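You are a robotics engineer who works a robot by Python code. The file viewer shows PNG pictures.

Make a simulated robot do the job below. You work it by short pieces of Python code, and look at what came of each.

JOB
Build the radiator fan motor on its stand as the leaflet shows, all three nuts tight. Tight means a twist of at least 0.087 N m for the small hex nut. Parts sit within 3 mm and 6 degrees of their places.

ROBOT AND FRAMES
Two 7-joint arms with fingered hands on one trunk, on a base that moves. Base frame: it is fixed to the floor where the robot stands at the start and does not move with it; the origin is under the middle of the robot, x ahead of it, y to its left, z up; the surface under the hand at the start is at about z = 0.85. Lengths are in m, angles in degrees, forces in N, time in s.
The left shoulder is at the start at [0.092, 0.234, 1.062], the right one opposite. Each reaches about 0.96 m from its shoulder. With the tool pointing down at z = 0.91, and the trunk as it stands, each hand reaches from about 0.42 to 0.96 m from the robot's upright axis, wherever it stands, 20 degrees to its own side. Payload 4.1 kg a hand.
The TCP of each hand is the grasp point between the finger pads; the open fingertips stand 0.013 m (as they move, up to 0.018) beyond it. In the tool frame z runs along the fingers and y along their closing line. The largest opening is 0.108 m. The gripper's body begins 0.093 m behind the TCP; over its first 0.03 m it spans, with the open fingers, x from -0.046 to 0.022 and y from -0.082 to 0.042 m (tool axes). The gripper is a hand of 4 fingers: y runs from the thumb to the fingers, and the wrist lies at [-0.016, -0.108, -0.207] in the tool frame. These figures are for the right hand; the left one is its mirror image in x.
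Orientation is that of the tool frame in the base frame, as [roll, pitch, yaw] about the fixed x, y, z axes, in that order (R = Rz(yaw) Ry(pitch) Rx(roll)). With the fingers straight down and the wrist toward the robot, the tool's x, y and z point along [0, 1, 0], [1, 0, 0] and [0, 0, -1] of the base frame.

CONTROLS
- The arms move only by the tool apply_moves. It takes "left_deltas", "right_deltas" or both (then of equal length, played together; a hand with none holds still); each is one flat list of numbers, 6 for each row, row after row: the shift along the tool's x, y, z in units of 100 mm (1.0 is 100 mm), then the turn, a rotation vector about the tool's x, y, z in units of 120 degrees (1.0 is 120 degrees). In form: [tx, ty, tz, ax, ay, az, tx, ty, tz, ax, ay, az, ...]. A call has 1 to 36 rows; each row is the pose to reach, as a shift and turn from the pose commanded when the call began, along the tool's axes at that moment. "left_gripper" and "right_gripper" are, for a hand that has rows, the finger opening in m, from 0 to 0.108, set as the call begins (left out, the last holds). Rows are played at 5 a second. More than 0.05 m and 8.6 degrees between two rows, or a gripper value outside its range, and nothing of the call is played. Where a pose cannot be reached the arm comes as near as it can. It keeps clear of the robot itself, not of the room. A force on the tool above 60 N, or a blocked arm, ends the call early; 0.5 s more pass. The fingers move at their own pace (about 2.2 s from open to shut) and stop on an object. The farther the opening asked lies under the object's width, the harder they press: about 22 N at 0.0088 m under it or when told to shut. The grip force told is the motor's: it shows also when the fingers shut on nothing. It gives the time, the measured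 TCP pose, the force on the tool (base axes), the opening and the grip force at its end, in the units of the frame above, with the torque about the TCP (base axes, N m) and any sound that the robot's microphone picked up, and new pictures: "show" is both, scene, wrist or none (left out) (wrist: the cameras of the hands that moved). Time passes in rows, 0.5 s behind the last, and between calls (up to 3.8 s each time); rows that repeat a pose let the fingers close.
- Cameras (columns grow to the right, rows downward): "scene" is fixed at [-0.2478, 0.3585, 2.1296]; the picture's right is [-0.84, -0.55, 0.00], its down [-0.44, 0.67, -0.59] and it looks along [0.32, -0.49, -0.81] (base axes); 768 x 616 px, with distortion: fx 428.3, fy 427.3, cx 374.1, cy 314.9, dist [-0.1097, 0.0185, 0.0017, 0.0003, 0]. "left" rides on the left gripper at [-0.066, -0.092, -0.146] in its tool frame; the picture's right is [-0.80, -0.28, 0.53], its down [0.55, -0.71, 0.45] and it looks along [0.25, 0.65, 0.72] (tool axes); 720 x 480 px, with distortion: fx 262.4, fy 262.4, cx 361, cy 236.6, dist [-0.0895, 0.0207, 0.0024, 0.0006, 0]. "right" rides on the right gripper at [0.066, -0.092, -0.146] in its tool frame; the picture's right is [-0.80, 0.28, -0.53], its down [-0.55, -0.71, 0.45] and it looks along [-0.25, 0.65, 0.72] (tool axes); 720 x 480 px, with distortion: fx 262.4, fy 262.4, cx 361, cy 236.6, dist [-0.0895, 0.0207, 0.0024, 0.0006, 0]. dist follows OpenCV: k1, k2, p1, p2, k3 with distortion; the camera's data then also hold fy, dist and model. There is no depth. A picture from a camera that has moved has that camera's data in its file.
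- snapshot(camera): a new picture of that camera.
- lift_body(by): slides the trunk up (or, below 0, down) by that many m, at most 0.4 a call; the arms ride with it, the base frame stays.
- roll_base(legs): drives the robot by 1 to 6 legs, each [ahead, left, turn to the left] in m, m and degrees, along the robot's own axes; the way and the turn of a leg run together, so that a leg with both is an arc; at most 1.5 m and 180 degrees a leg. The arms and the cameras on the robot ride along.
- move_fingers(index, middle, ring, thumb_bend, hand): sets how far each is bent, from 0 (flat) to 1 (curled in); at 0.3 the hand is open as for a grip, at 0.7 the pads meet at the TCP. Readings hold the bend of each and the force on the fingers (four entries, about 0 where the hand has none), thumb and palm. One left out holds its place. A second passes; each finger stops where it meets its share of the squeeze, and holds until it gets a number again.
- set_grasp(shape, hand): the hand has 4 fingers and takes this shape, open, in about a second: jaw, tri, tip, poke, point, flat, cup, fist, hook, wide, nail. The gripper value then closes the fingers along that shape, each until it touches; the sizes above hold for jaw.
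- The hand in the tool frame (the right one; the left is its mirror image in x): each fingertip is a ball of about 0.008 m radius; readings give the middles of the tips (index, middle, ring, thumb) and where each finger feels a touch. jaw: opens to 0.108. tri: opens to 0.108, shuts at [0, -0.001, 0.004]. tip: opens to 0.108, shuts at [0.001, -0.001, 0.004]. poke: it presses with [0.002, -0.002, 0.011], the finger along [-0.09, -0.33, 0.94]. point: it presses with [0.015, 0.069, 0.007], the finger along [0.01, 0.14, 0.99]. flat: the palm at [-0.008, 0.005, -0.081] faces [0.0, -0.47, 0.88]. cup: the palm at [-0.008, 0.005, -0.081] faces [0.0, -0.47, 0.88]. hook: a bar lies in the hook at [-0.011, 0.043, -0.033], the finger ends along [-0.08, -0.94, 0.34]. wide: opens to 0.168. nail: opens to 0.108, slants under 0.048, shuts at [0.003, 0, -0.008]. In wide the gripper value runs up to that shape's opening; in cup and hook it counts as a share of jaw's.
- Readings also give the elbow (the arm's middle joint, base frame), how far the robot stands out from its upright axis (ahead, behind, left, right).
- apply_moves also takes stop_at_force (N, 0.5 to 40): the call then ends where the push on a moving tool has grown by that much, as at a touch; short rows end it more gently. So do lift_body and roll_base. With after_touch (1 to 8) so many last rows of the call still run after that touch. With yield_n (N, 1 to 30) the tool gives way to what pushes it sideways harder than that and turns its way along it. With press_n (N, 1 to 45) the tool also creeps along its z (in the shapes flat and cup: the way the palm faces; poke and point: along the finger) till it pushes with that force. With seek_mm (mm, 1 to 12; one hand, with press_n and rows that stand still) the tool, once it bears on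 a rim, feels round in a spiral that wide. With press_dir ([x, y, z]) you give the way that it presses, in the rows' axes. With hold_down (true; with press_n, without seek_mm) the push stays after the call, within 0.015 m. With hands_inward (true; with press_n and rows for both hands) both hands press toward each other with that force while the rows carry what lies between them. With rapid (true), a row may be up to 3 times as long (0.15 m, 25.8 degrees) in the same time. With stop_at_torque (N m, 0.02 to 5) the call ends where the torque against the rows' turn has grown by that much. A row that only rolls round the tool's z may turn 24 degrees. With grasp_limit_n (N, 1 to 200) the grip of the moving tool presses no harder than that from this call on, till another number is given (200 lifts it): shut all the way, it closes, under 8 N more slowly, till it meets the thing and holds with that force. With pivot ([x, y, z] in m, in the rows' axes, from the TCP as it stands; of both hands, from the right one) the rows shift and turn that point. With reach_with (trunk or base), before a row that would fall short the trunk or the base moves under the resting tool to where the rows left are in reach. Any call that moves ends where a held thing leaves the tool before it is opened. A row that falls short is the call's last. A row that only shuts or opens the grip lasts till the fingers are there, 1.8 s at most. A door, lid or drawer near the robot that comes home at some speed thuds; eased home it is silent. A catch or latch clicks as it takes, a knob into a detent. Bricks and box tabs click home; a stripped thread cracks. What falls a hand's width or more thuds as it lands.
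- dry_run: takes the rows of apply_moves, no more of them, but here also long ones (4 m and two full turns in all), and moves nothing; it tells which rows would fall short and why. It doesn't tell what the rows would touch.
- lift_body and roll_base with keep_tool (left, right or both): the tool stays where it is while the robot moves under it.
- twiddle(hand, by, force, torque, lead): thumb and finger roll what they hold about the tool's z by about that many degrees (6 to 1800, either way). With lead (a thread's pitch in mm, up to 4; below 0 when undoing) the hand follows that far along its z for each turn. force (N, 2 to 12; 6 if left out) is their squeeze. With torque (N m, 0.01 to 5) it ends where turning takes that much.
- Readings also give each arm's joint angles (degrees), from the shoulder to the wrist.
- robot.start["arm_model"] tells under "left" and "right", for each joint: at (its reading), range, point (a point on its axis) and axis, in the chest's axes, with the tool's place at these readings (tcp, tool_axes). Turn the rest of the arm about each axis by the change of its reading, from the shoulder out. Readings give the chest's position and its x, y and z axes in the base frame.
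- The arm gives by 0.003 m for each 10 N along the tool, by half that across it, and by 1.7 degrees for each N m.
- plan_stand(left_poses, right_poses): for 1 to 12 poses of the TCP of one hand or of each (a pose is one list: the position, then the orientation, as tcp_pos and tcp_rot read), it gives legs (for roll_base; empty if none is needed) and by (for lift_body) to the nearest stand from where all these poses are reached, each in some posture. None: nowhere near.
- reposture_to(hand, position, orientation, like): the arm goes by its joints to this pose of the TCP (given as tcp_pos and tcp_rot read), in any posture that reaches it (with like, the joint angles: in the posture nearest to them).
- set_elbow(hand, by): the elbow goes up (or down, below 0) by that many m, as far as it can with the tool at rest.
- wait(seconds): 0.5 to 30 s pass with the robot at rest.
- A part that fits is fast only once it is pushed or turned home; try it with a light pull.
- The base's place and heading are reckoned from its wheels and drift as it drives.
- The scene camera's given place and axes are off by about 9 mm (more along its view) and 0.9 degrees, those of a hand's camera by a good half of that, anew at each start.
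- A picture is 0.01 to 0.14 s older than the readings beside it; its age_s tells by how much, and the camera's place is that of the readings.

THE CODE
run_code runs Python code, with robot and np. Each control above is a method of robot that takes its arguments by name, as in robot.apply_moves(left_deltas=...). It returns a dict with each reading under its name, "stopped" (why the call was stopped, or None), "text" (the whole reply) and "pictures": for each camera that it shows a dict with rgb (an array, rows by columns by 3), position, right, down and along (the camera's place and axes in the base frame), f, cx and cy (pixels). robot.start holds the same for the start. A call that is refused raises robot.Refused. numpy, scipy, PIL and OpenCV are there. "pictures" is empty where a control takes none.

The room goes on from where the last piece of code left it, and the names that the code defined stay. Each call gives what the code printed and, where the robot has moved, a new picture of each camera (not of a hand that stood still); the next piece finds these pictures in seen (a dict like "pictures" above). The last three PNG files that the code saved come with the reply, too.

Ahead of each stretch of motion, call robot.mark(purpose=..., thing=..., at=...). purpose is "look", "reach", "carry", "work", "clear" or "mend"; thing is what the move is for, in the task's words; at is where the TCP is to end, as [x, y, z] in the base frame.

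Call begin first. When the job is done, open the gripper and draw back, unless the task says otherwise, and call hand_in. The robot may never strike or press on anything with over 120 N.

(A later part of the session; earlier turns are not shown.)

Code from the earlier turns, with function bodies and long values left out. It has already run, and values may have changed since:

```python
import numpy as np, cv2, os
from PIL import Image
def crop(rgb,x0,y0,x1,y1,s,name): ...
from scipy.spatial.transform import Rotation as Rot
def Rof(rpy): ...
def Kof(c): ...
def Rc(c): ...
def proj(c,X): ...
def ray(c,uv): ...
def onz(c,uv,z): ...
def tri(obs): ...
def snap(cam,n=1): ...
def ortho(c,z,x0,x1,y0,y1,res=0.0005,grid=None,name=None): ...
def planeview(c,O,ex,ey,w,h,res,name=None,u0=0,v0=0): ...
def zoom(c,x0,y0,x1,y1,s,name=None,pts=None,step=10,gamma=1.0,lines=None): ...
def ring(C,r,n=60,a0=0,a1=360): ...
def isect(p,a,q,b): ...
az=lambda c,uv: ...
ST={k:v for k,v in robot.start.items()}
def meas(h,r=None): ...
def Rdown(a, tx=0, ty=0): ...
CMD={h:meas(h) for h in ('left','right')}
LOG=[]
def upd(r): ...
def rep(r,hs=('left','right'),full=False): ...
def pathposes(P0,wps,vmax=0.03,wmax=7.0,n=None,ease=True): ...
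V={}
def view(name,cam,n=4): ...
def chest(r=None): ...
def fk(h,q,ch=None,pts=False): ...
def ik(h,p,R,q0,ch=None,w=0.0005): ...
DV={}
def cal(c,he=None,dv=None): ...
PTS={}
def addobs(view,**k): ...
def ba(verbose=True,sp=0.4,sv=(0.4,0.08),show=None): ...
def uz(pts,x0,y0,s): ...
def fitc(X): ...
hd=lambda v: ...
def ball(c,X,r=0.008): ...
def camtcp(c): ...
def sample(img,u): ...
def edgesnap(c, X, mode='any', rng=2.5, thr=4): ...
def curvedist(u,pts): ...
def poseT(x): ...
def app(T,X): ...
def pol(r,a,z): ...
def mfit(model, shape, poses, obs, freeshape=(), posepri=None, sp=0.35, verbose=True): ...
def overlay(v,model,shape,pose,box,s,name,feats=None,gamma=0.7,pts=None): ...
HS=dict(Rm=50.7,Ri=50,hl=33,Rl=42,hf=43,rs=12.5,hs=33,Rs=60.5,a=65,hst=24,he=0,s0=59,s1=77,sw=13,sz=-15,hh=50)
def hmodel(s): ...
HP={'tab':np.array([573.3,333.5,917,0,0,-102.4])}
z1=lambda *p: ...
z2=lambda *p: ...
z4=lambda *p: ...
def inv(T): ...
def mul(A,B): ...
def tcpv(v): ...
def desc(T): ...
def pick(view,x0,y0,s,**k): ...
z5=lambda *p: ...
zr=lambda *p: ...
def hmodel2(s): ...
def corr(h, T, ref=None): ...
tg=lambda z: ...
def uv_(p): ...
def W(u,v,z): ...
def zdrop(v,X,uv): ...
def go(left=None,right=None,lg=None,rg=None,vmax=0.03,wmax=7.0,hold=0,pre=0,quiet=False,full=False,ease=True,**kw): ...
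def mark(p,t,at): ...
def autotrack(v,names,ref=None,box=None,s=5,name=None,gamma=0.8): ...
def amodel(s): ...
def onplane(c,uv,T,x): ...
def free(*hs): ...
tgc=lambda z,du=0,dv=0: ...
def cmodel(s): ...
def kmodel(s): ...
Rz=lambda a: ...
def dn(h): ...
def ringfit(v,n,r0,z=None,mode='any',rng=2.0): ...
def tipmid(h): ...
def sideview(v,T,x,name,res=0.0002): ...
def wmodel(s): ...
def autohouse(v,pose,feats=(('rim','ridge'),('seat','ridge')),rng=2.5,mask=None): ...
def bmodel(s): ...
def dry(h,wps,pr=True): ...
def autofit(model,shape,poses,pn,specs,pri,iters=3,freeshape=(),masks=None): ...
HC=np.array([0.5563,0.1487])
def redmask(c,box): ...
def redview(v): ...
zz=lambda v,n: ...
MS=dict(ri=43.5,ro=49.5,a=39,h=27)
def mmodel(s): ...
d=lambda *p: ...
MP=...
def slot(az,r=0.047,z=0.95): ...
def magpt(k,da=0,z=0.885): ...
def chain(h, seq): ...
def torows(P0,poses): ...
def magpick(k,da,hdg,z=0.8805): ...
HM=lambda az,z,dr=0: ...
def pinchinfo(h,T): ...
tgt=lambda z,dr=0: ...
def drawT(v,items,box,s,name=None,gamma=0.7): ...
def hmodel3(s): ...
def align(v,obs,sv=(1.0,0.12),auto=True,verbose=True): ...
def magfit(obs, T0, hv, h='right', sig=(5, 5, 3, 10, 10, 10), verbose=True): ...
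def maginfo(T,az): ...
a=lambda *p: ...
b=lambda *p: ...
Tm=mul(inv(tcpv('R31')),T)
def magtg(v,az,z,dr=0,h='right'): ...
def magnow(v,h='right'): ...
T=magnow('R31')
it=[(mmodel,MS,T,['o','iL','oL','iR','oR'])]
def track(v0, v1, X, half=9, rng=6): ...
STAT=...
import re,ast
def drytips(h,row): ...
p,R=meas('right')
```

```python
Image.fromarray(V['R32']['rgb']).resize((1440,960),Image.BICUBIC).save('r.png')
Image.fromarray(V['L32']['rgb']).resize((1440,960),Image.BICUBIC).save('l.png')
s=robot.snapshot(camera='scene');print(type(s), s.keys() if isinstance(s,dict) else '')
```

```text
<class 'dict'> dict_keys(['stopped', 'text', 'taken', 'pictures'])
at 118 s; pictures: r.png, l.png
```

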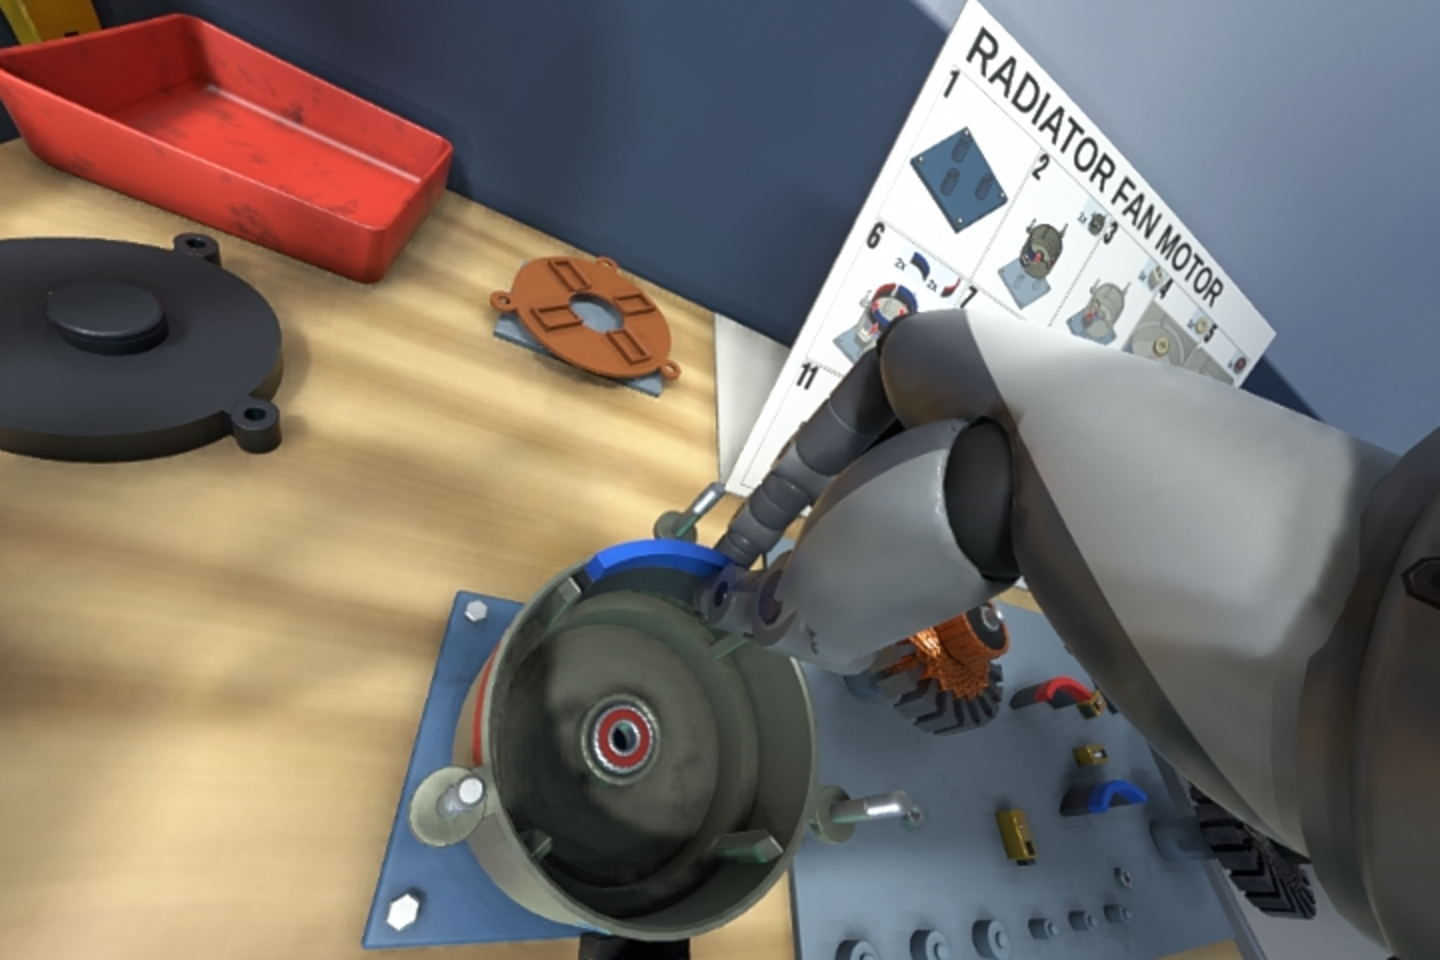

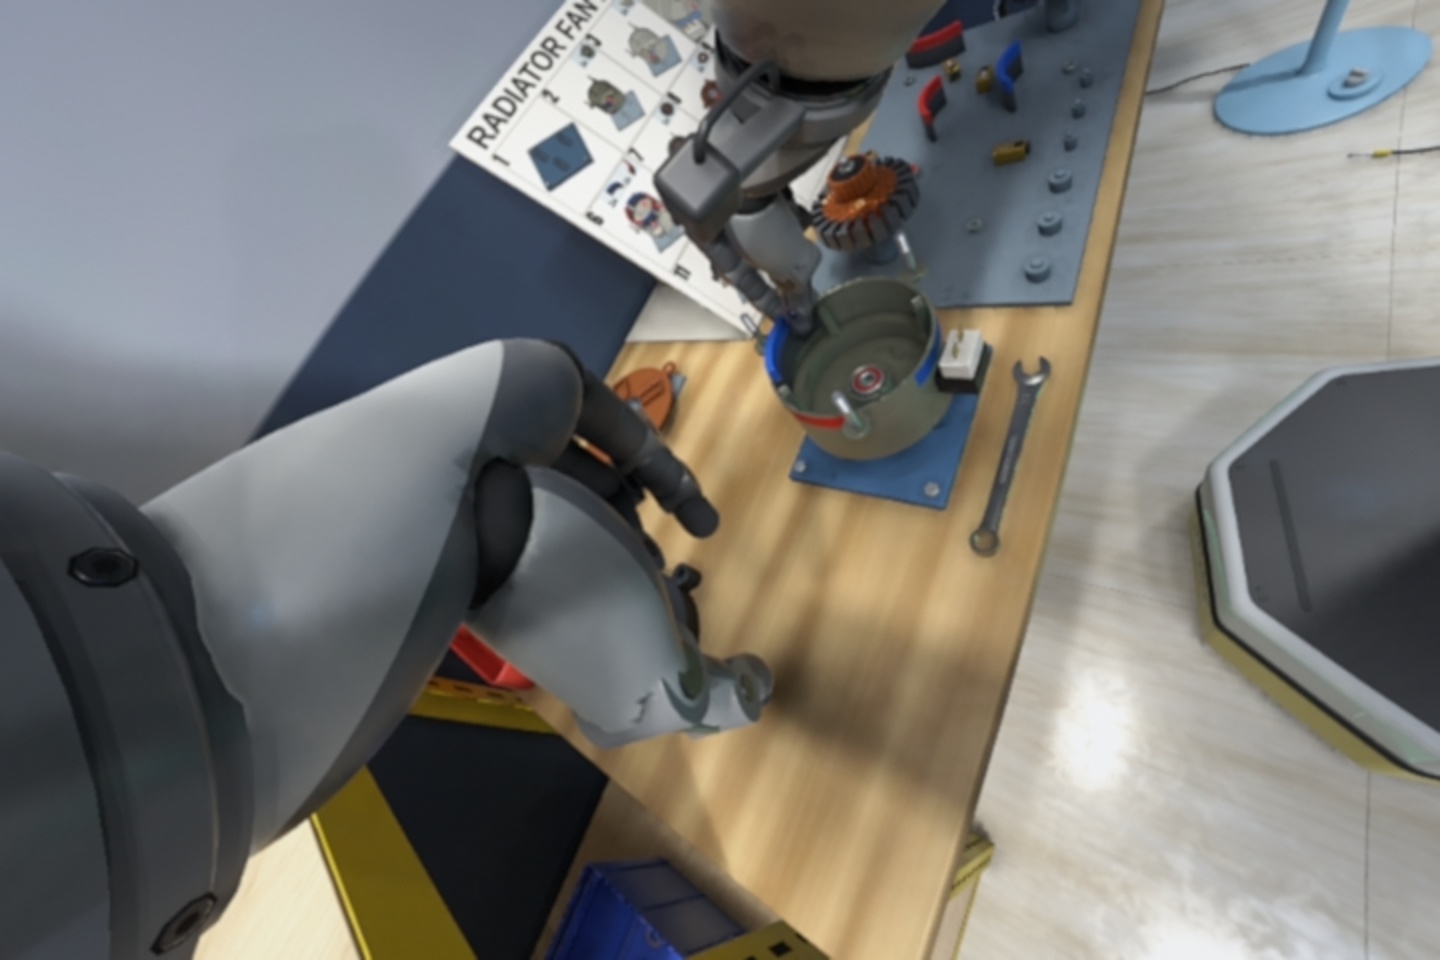

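```python
p,R=CMD['right'];tp=p+np.array([0,0,0.003])
mark('clear','blue magnet',tp)
r=go(right=[(tp,R)],rg=0.016,pre=2,full=True)
view('R33','right');view('L33','left');DV['L33']=DV['L31'];V['L33']['tcp']=V['L14']['tcp']
zoom(V['R33'],220,230,440,480,4,'r.png');zoom(V['L33'],350,100,500,250,6,'l.png');
```

```text
t 119.8 stopped: None
  > right joints allow a turn about the tool's z of: [290.0, -80.0]
right [0.5964, 0.123, 0.9482] [175.0, -3.3, 59.4] F [0.2, -0.7, -0.2] T [-0.01, 0.01, -0.02] open 0.018 grip 0.1
   tips [[0.0013, 0.015, 0.0037], [-0.0085, -0.0054, -0.0529], [-0.0271, -0.0087, -0.0609], [-0.0005, -0.0154, 0.0038]] ff [0.0, 0.0, 0.0, 0.0, 0.0, 0.1] bend [0.64, 0.94, 0.95, 0.63] 
   q [118.0, 12.3, -104.9, 80.1, -97.1, 78.7, -56.5] elbow [0.4261, -0.1187, 1.319]
   meas-cmd mm [-0.7  1.  -0.9] deg [ 0.  0. -0.] meanF None touch None
at 120 s; pictures: scene, right, r.png, l.png
```

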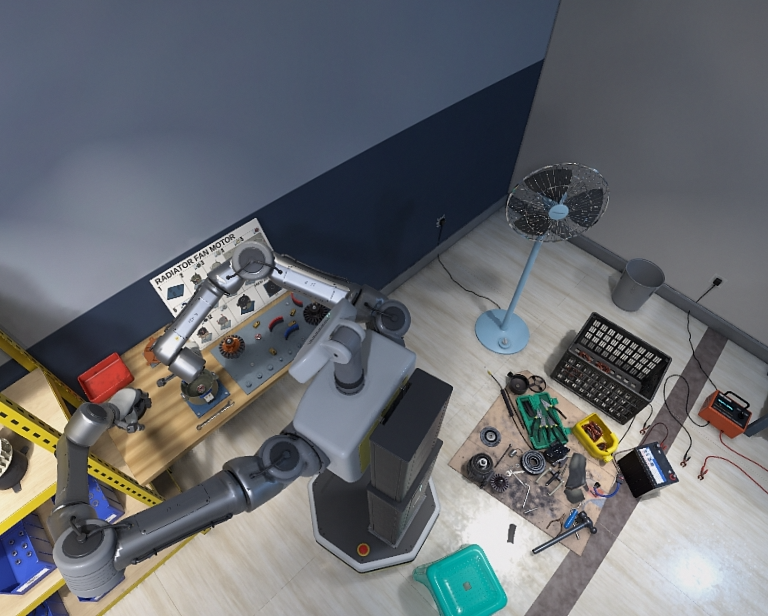

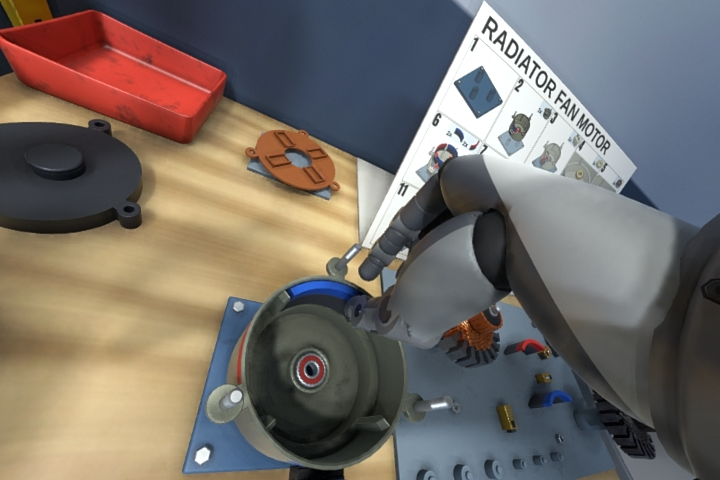

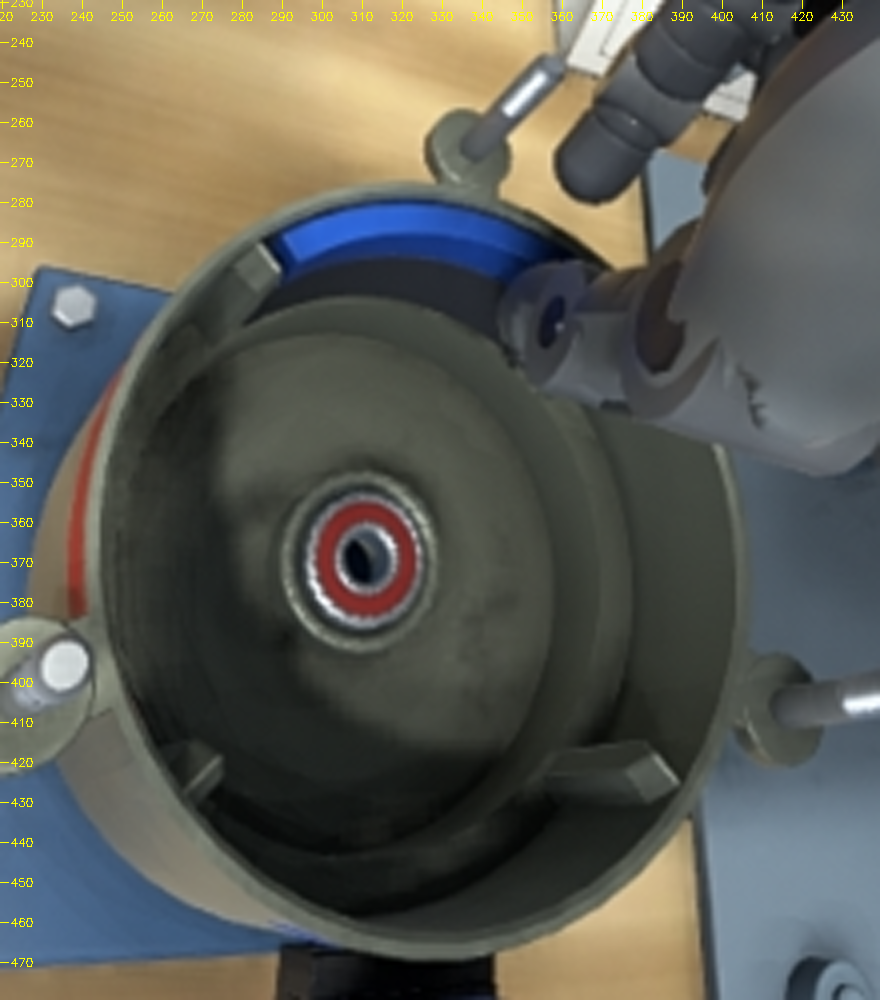

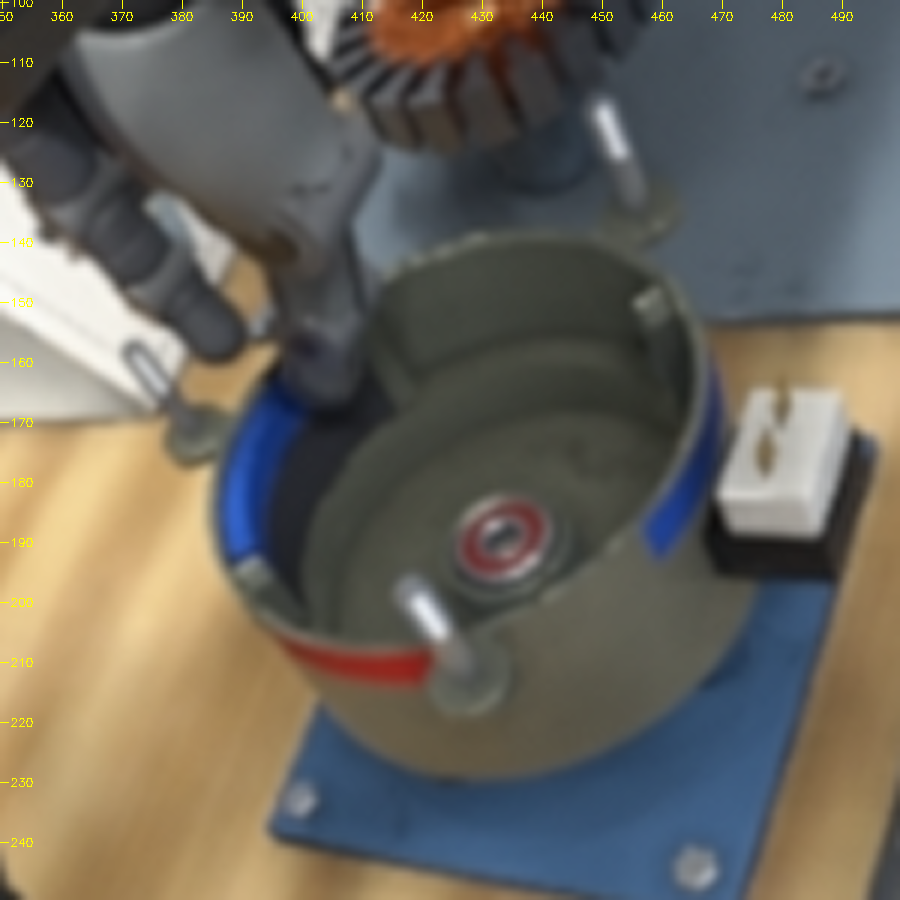

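```python
print(MP, DV.get('R32'))
obs=[('rimi',uz([(104,640),(110,480),(165,345),(250,250),(345,205),(720,470),(735,600),(715,740),(650,850),(520,925),(400,935),(290,895),(180,810)],220,230,4)),('studB',uz([(63,665)],220,230,4))]
align('R33',obs)
T=HM(-12.6,936.7);M=mmodel(MS);c=cal('R33');H=hmodel3(HS);Th=poseT(HP['st'])
zoom(V['R33'],220,230,440,480,4,'r.png',lines=[proj(c,app(T,M[k]/1000)) for k in ('i','o','ib')]+[proj(c,app(Th,H[k]/1000)) for k in ('rimi','bro')]);
```

```text
{'r1': array([ 493.2591, -183.0974,  885.7889,   -0.0011,   -0.0069,   -8.3923]), 'b1': array([ 533.3069, -205.2922,  885.7831,   -0.0031,   -0.0013,  -21.1183]), 'b2': array([ 424.4932, -187.7455,  885.498 ,    0.0114,   -0.0109,   -7.4117]), 'r2': array([ 529.6294, -352.2871,  885.6817,    0.0031,   -0.0039,   77.3201]), 'h': array([ 537.1818, -207.2169,  928.9665,    1.2558,    7.0719,  -21.3097])} [ 0.5241 -0.2163  1.5733 -0.1114  0.054  -0.1209]
   R33 rimi mean 0.23 rms 1.23
   R33 studB [0.3 0.2]
   R33 bro mean -0.83 rms 1.01
R33 dv [-0.42  0.25  0.94  0.08 -0.02  0.09]
at 120 s; pictures: r.png
```

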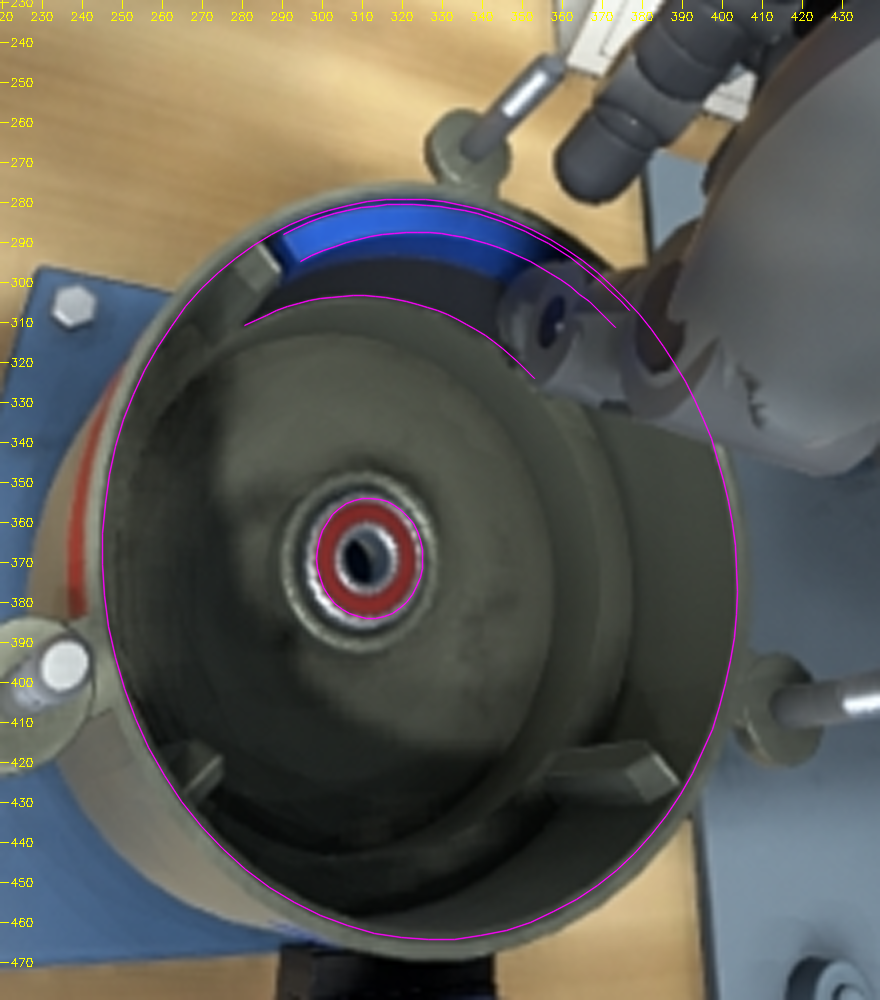

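```python
for k in ('r1','b2','r2'):
    a=np.radians(MP[k][5]);MP[k][:2]+=1.25*np.array([np.cos(a),np.sin(a)]);print(k,magpt(k))
p,R=CMD['right'];pk,Rk=magpick('r1',0,-8.4)
hv=pk+np.array([0,0,0.026])
wps=[(p+np.array([-0.002,-0.002,0.045]),Rdown(-28)),(np.array([0.555,-0.08,0.995]),Rdown(-15)),(hv+np.array([0,0.008,0.03]),Rk),(hv,Rk)]
dry('right',wps)
```

```text
r1 [ 0.5409 -0.1901  0.885 ]
b2 [ 0.4723 -0.194   0.885 ]
r2 [ 0.5402 -0.3053  0.885 ]
every row is in reach
at 120 s; pictures: scene
```

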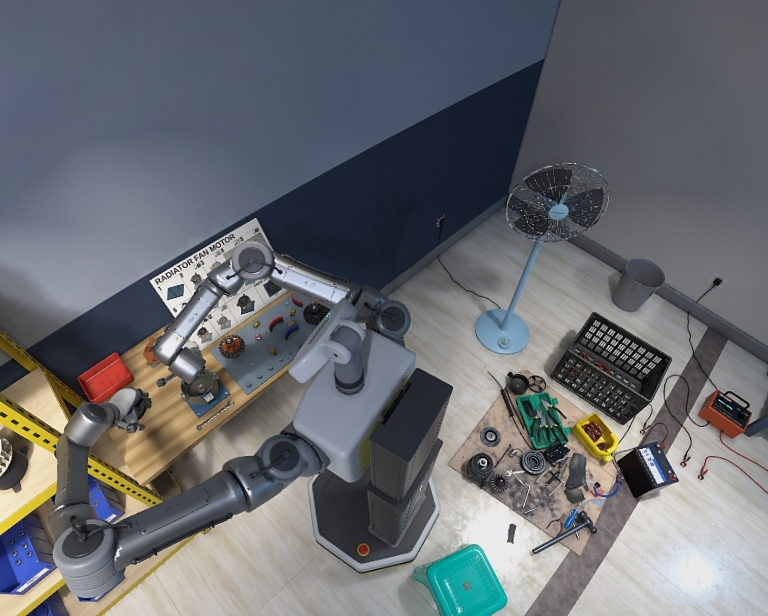

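```python
CMD['right']=(CMD['right'][0]+np.array([-0.0012,0.0012,0]),CMD['right'][1])
mark('reach','red magnet',hv)
r=go(right=wps,rg=0.024,vmax=0.035)
view('R34','right')
c=cal('R34');M=mmodel(MS)
L=[proj(c,app(poseT(MP[k]),M[f]/1000)) for k in ('r1','b2','r2') for f in ('i','o','ib')]
zoom(V['R34'],200,230,500,450,4,'r.png',lines=L,gamma=0.8);
```

```text
t 123.0 stopped: None
  > right joints allow a turn about the tool's z of: [300.0, -40.0]
right [0.5417, -0.1922, 0.9114] [-179.9, -0.1, 81.7] F [0.6, 0.2, 1.1] T [-0.01, 0.0, 0.02] open 0.0246 grip 0.0
   meas-cmd mm [-0.1 -0.9  1.4] deg [0.11 0.08 0.1 ] meanF None touch None
at 123 s; pictures: scene, right, r.png
```

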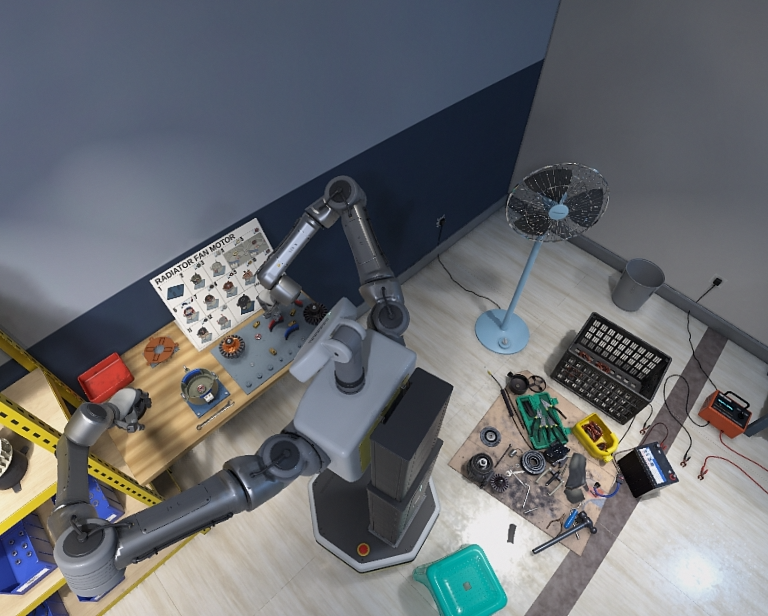

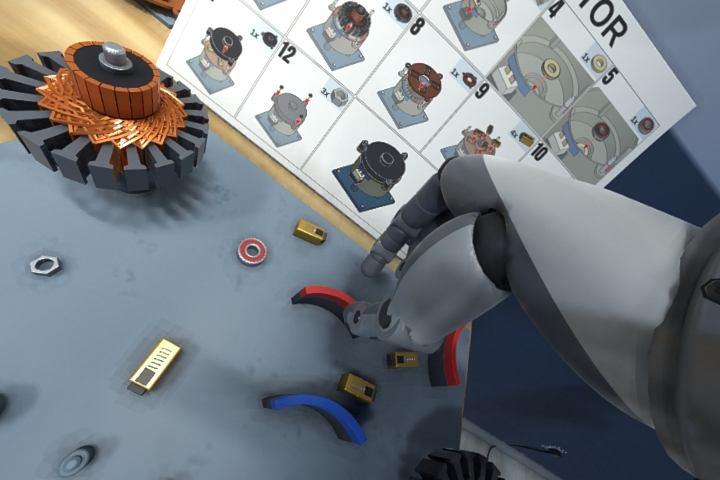

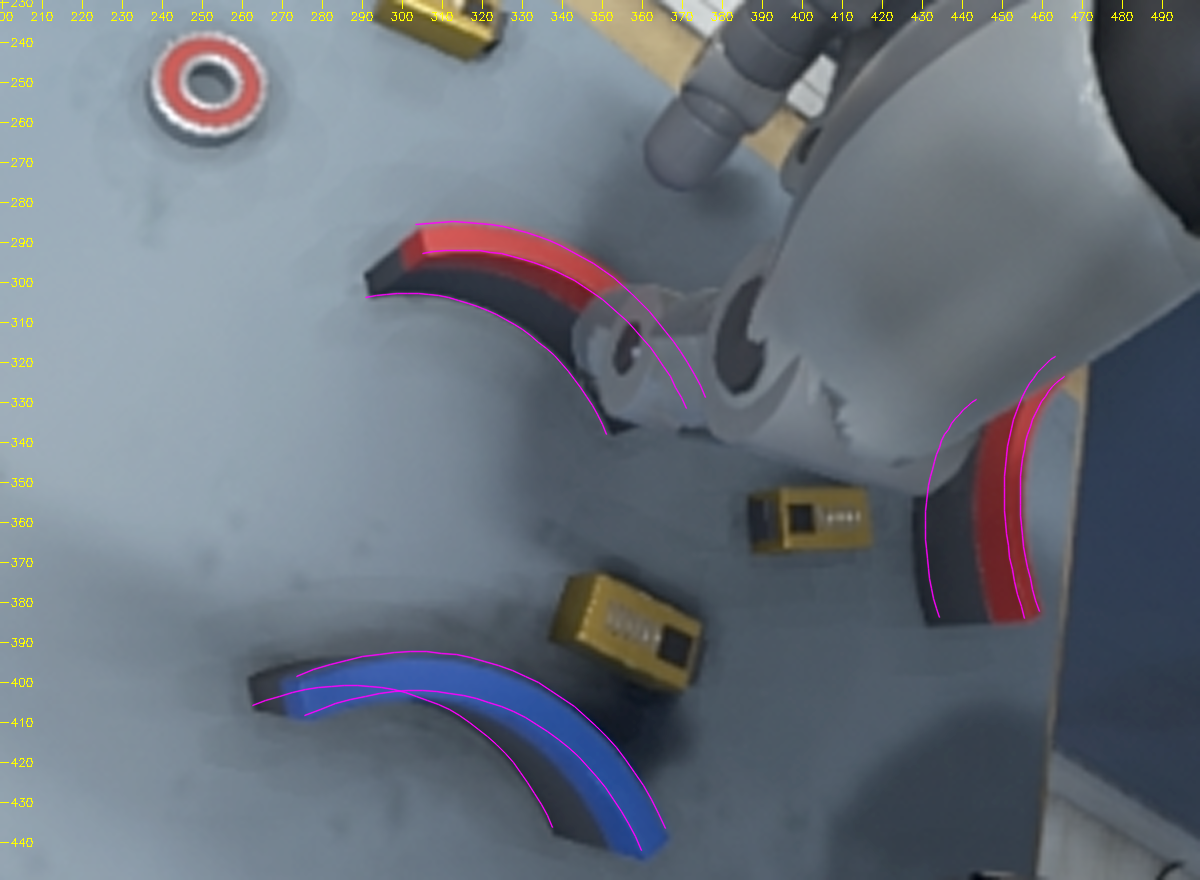

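```python
free('right')
pk2=pk+np.array([-0.0003,0,0])
mark('reach','red magnet',pk2)
r=go(right=[(pk2,Rk)],vmax=0.012,quiet=True)
r=go(right=[(pk2,Rk)],rg=0,grasp_limit_n=12,hold=3,full=True)
Tm=mul(inv((pk2,Rk)),poseT(MP['r1']))
view('R35','right')
c=cal('R35');L=[proj(c,app(poseT(MP['r1']),M[f]/1000)) for f in ('i','o','ib')]
zoom(V['R35'],250,230,450,380,5,'r.png',lines=L,gamma=0.8);
```

```text
t 126.5 stopped: None
  > right joints allow a turn about the tool's z of: [300.0, -50.0]
right [0.5418, -0.1911, 0.8838] [179.9, 0.4, 81.6] F [-0.5, 0.4, 0.4] T [0.03, 0.01, 0.0] open 0.0003 grip 11.9
   tips [[0.0016, 0.0045, 0.0039], [-0.0103, -0.0033, -0.062], [-0.0277, -0.0052, -0.0701], [0.0012, -0.0112, 0.0034]] ff [11.4, 0.0, 0.0, 0.0, 11.3, 0.0] bend [0.7, 1.0, 1.0, 0.67] 
   q [106.4, 60.0, -114.3, 123.7, -126.6, 60.5, -71.8] elbow [0.3837, -0.4389, 1.3125]
   meas-cmd mm [ 0.3  0.2 -0.2] deg [-0.41 -0.04  0.  ] meanF [0.09, -0.12, 0.08] touch [[0.0018, -0.0004, 0.0037], None, None, [0.0018, -0.0055, 0.0026]]
at 127 s; pictures: scene, right, r.png
```

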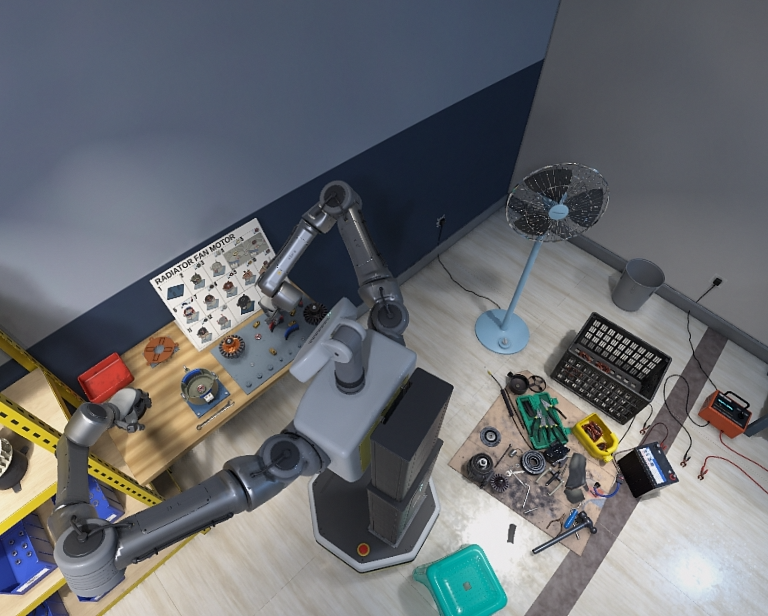

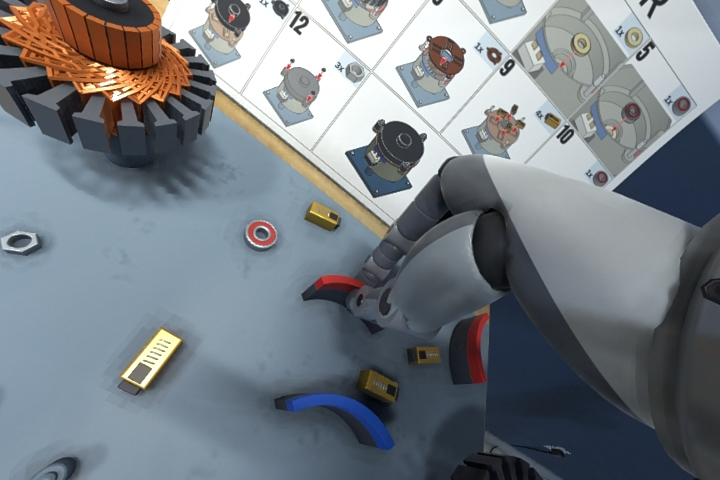

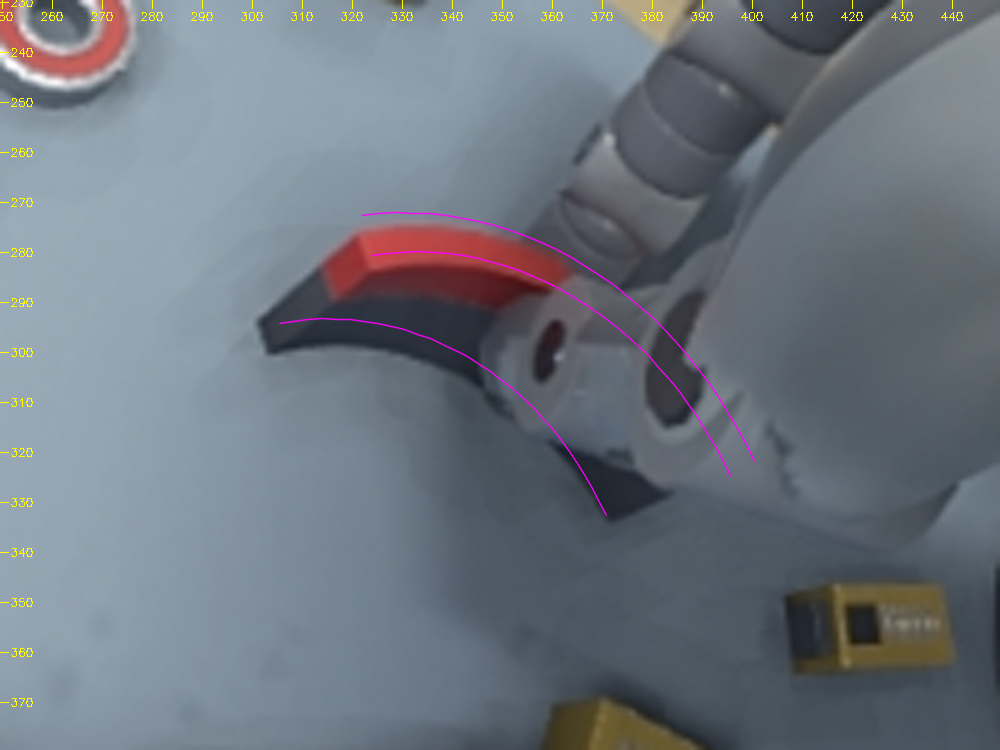

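```python
ob=[('R35','oL',(321.6,275.6)),('R35','iL',(324,282.6)),('R35','ibL',(303,300)),('R35','obL',(301,293.8)),('R35','ibR',(371.6,333.4))]
T=magfit(ob,poseT(MP['r1']),'R35');Tm=mul(inv(tcpv('R35')),T)
def tgm(az,z,dr=0): return mul(HM(az,z,dr),inv(Tm))
hv=tgm(-102.6,972,-4);print(hv[0],hd(hv[1][:,1]))
p,R=CMD['right']
wps=[(p+np.array([0,0,0.035]),R),(np.array([0.535,-0.12,0.995]),Rdown(-35)),(np.array([0.535,0.03,1.012]),Rdown(-80)),(hv[0]+np.array([0,0,0.033]),hv[1]),hv]
dry('right',wps)
```

```text
R35 oL [-0.3 -0.3]
   R35 iL [0.3 0.5]
   R35 ibL [0.2 0.3]
   R35 obL [-0.3 -0.5]
   R35 ibR [0.1 0.1]
   pinch r 46.5 ang -0.3 z -6.6
magnet [ 493.68 -185.97  892.02    1.33    5.91   -3.58] +- [0.44 0.35 0.81 0.38 0.6  0.43]
[0.5443 0.1053 0.9689] -107.39698282891423
every row is in reach
at 127 s; pictures: scene
```

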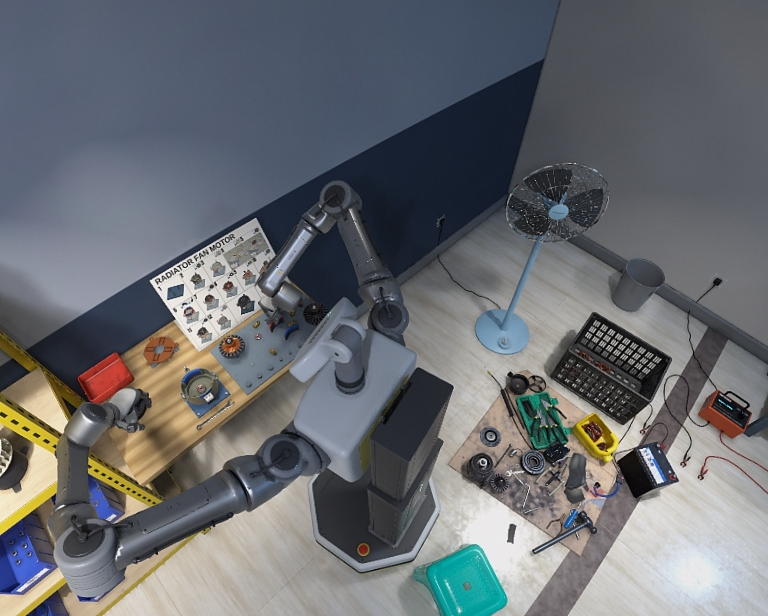

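```python
mark('carry','red magnet',hv[0])
r=go(right=wps,vmax=0.03,full=True)
view('R36','right');view('L36','left');DV['L36']=DV['L31'];V['L36']['tcp']=V['L14']['tcp']
def showmag(vr,vl,T,boxr,boxl):
    M=mmodel(MS);H=hmodel3(HS);Th=poseT(HP['st'])
    for v,box,nm in ((vr,boxr,'r.png'),(vl,boxl,'l.png')):
        if v is None: continue
        c=cal(v);L=[proj(c,app(T,M[f]/1000)) for f in ('i','o','ib')]+[proj(c,app(Th,H[k]/1000)) for k in ('rimi','bro')]
        zoom(V[v],*box,nm,lines=L,gamma=0.8)
showmag('R36','L36',mul(tcpv('R36'),Tm),(220,230,440,460,4),(360,80,510,230,6))
```

```text
t 131.2 stopped: None
  > right joints allow a turn about the tool's z of: [220.0, -170.0]
right [0.5442, 0.1056, 0.9672] [173.5, 0.6, -17.1] F [0.4, 0.5, -0.6] T [0.0, 0.01, -0.01] open 0.0003 grip 11.4
   tips [[0.0016, 0.0045, 0.0039], [-0.0101, -0.0022, -0.0638], [-0.0264, -0.0052, -0.0716], [0.0012, -0.0112, 0.0034]] ff [11.2, 0.1, 0.1, 0.1, 11.2, 0.0] bend [0.7, 1.0, 1.0, 0.68] 
   q [115.5, -1.3, -116.9, 45.7, -51.7, 111.7, -19.3] elbow [0.4144, -0.0435, 1.2646]
   meas-cmd mm [-0.1  0.3 -1.7] deg [-0.41 -0.13  0.39] meanF None touch [[0.0015, -0.0002, 0.0045], None, None, [0.001, -0.0049, 0.0024]]
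at 131 s; pictures: scene, right, r.png, l.png
```

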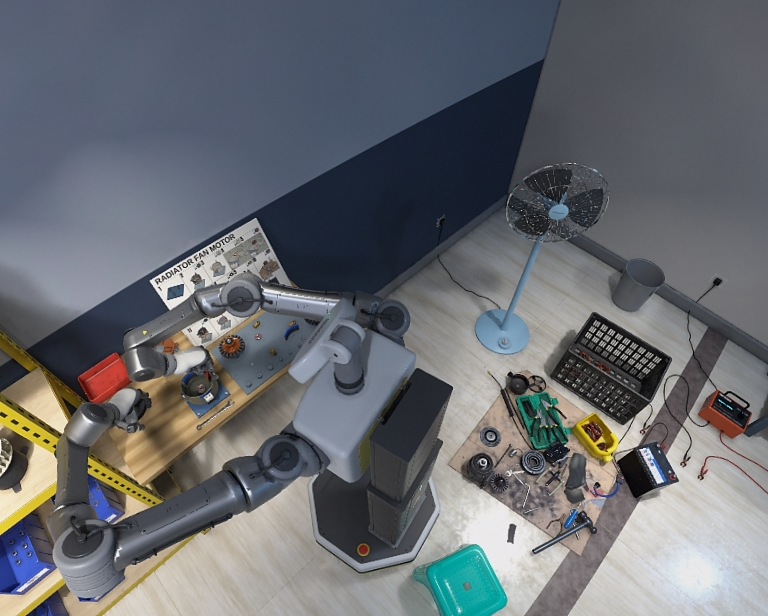

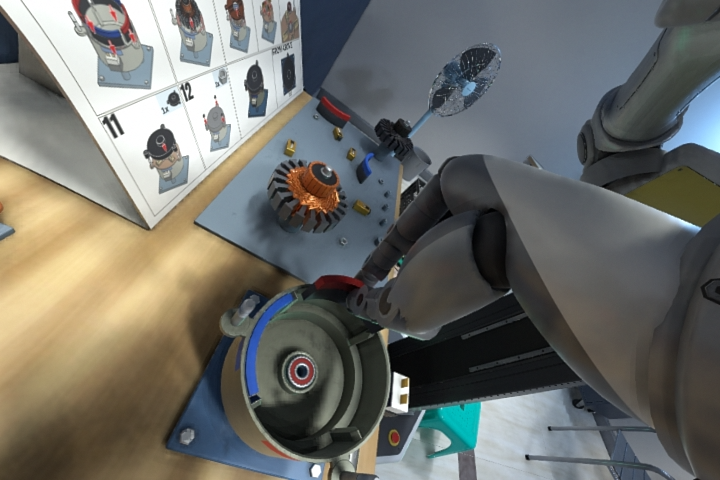

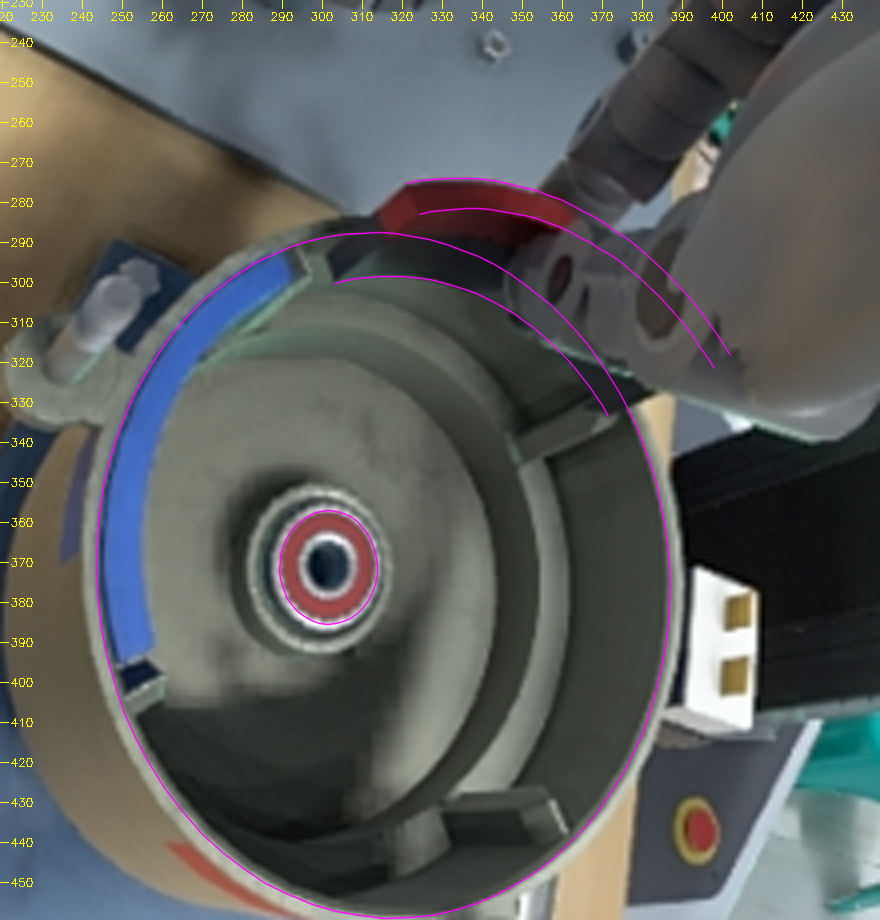

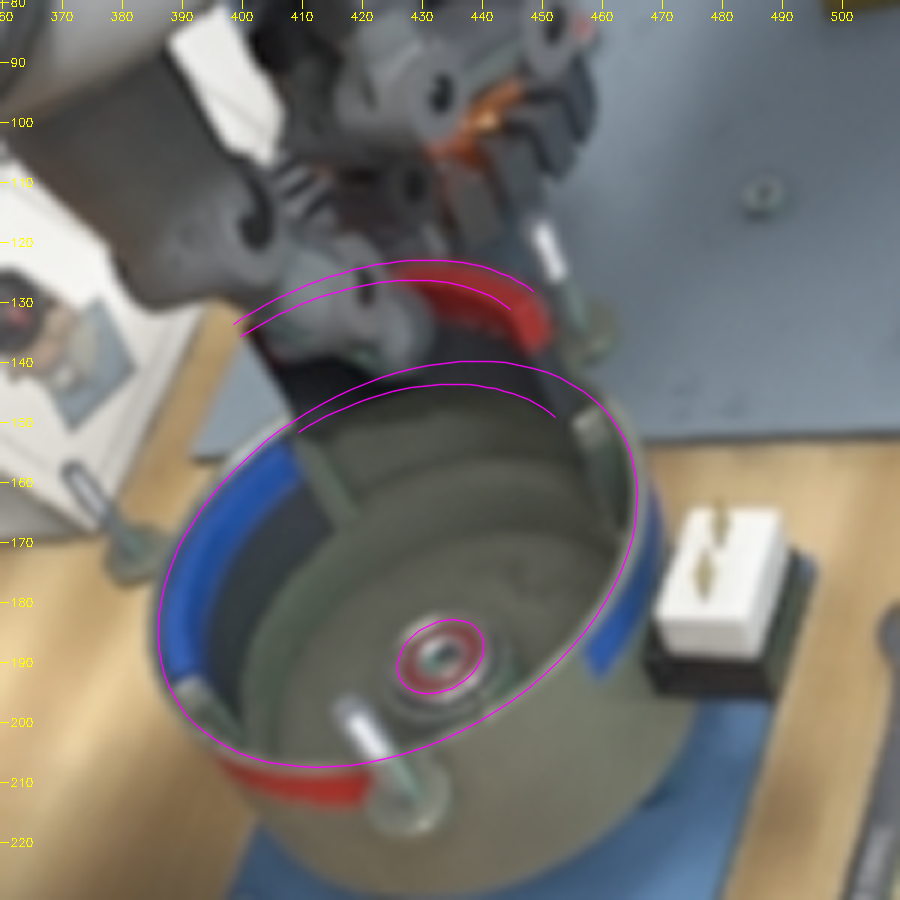

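```python
def autoalign(v):
    Th=poseT(HP['st']);H=hmodel3(HS)
    for it in range(2):
        u=edgesnap(cal(v),app(Th,ring((0,0,0),51.8,120)/1000),'ridge',1.5,12)
        align(v,[('rim',u)],verbose=it==1)
    return u
u=autoalign('R36');u2=autoalign('L36')
zoom(V['R36'],280,260,400,350,9,'r.png',gamma=0.55,pts=u);zoom(V['L36'],390,105,475,165,12,'l.png',gamma=0.55,pts=u2);
```

```text
R36 dv [ 0.28  0.68 -0.06  0.01  0.01 -0.  ]
   R36 rim mean 0.01 rms 0.53
   R36 bro mean -0.49 rms 0.80
R36 dv [ 0.2   1.02 -0.31 -0.02  0.02  0.  ]
L36 dv [-0.75  1.71  0.1  -0.11 -0.1  -0.03]
   L36 rim mean -0.31 rms 0.59
   L36 bro mean -0.07 rms 0.50
L36 dv [-0.77  1.61  0.03 -0.11 -0.09 -0.03]
at 131 s; pictures: r.png, l.png
```

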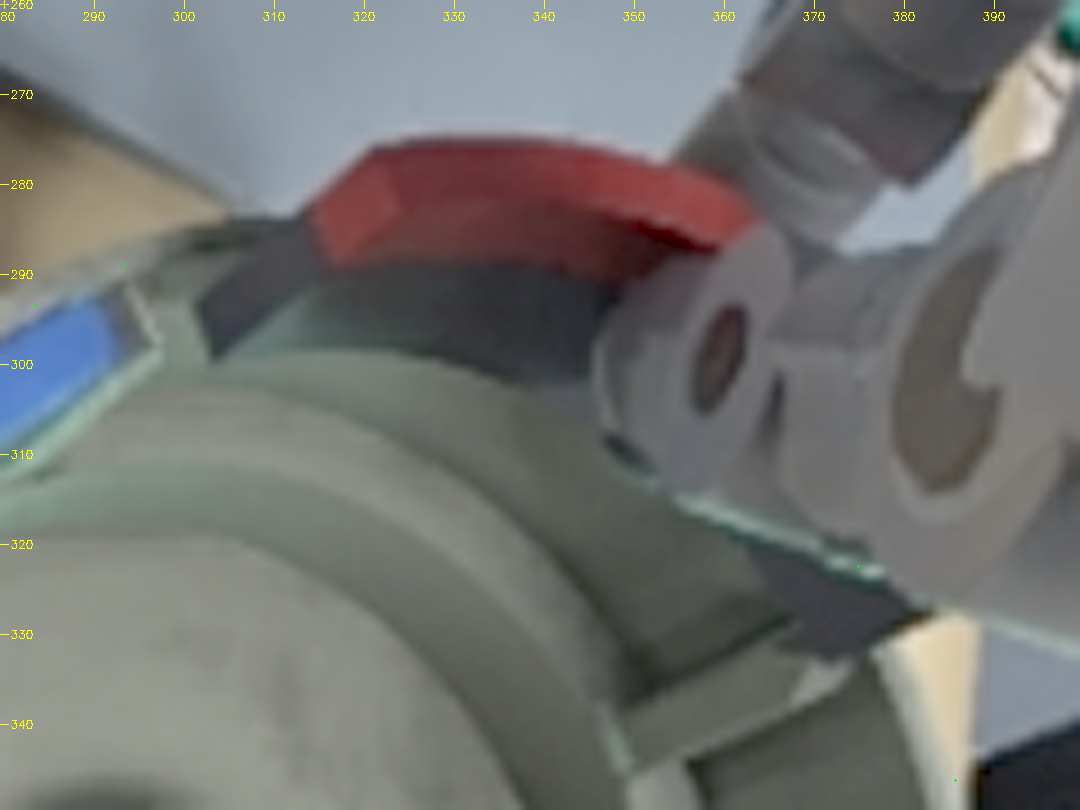

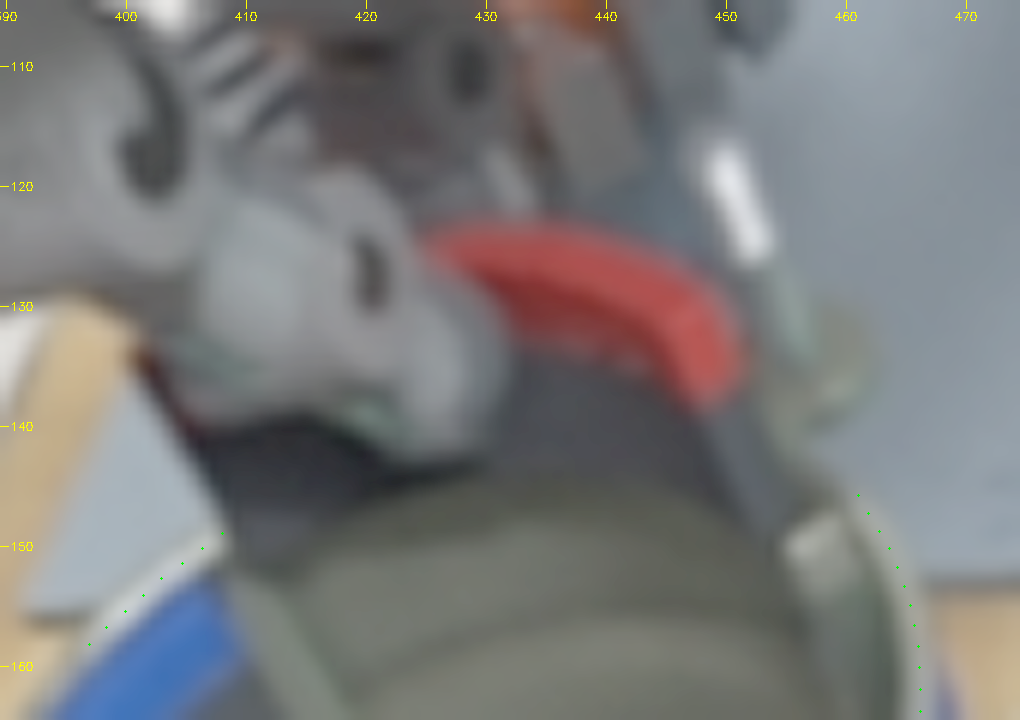

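```python
z=lambda *p:uz(p,280,260,9);y=lambda *p:uz(p,390,105,12)
ob=[('R36','oL',z((372,147))),('R36','iL',z((400,205))),('R36','ibL',z((215,360))),('R36','obL',z((196,305))),('R36','ibR',z((828,662))),
    ('R36','o',z((430,137),(520,135),(600,145),(690,167))),
    ('L36','ib',y((300,562),(380,512),(470,480),(560,474),(650,485),(710,510))),('L36','ibR',y((757,548))),('L36','iR',y((668,322))),('L36','oR',y((715,285))),('L36','o',y((470,222),(560,218),(640,238)))]
T=magfit(ob,mul(tcpv('R36'),Tm),'R36');Tm=mul(inv(tcpv('R36')),T);maginfo(T,-102.6)
```

```text
R36 oL [ 0.2 -0.4]
   R36 iL [0.1 0.8]
   R36 ibL [0.3 0.9]
   R36 obL [-0.2  0. ]
   R36 ibR [ 0.4 -0.4]
   R36 o mean -0.24 rms 0.28
   L36 ib mean -0.16 rms 0.58
   L36 ibR [ 0.2 -0.6]
   L36 iR [-0.2  0.2]
   L36 oR [-0.2  0.3]
   L36 o mean 0.99 rms 1.01
   pinch r 45.7 ang -0.4 z -5.5
magnet [ 556.02  153.03  968.35   -0.3     0.54 -101.96] +- [0.25 0.23 0.4  0.42 0.34 0.34]
   obL r 45.6 ang 43.0 z 939.2
   obR r 47.5 ang -44.3 z 939.7
   ibL r 40.5 ang 43.3 z 939.1
   ibR r 42.4 ang -44.8 z 939.6
   mid r 45.5
at 131 s; pictures: none, as the robot has not moved
```

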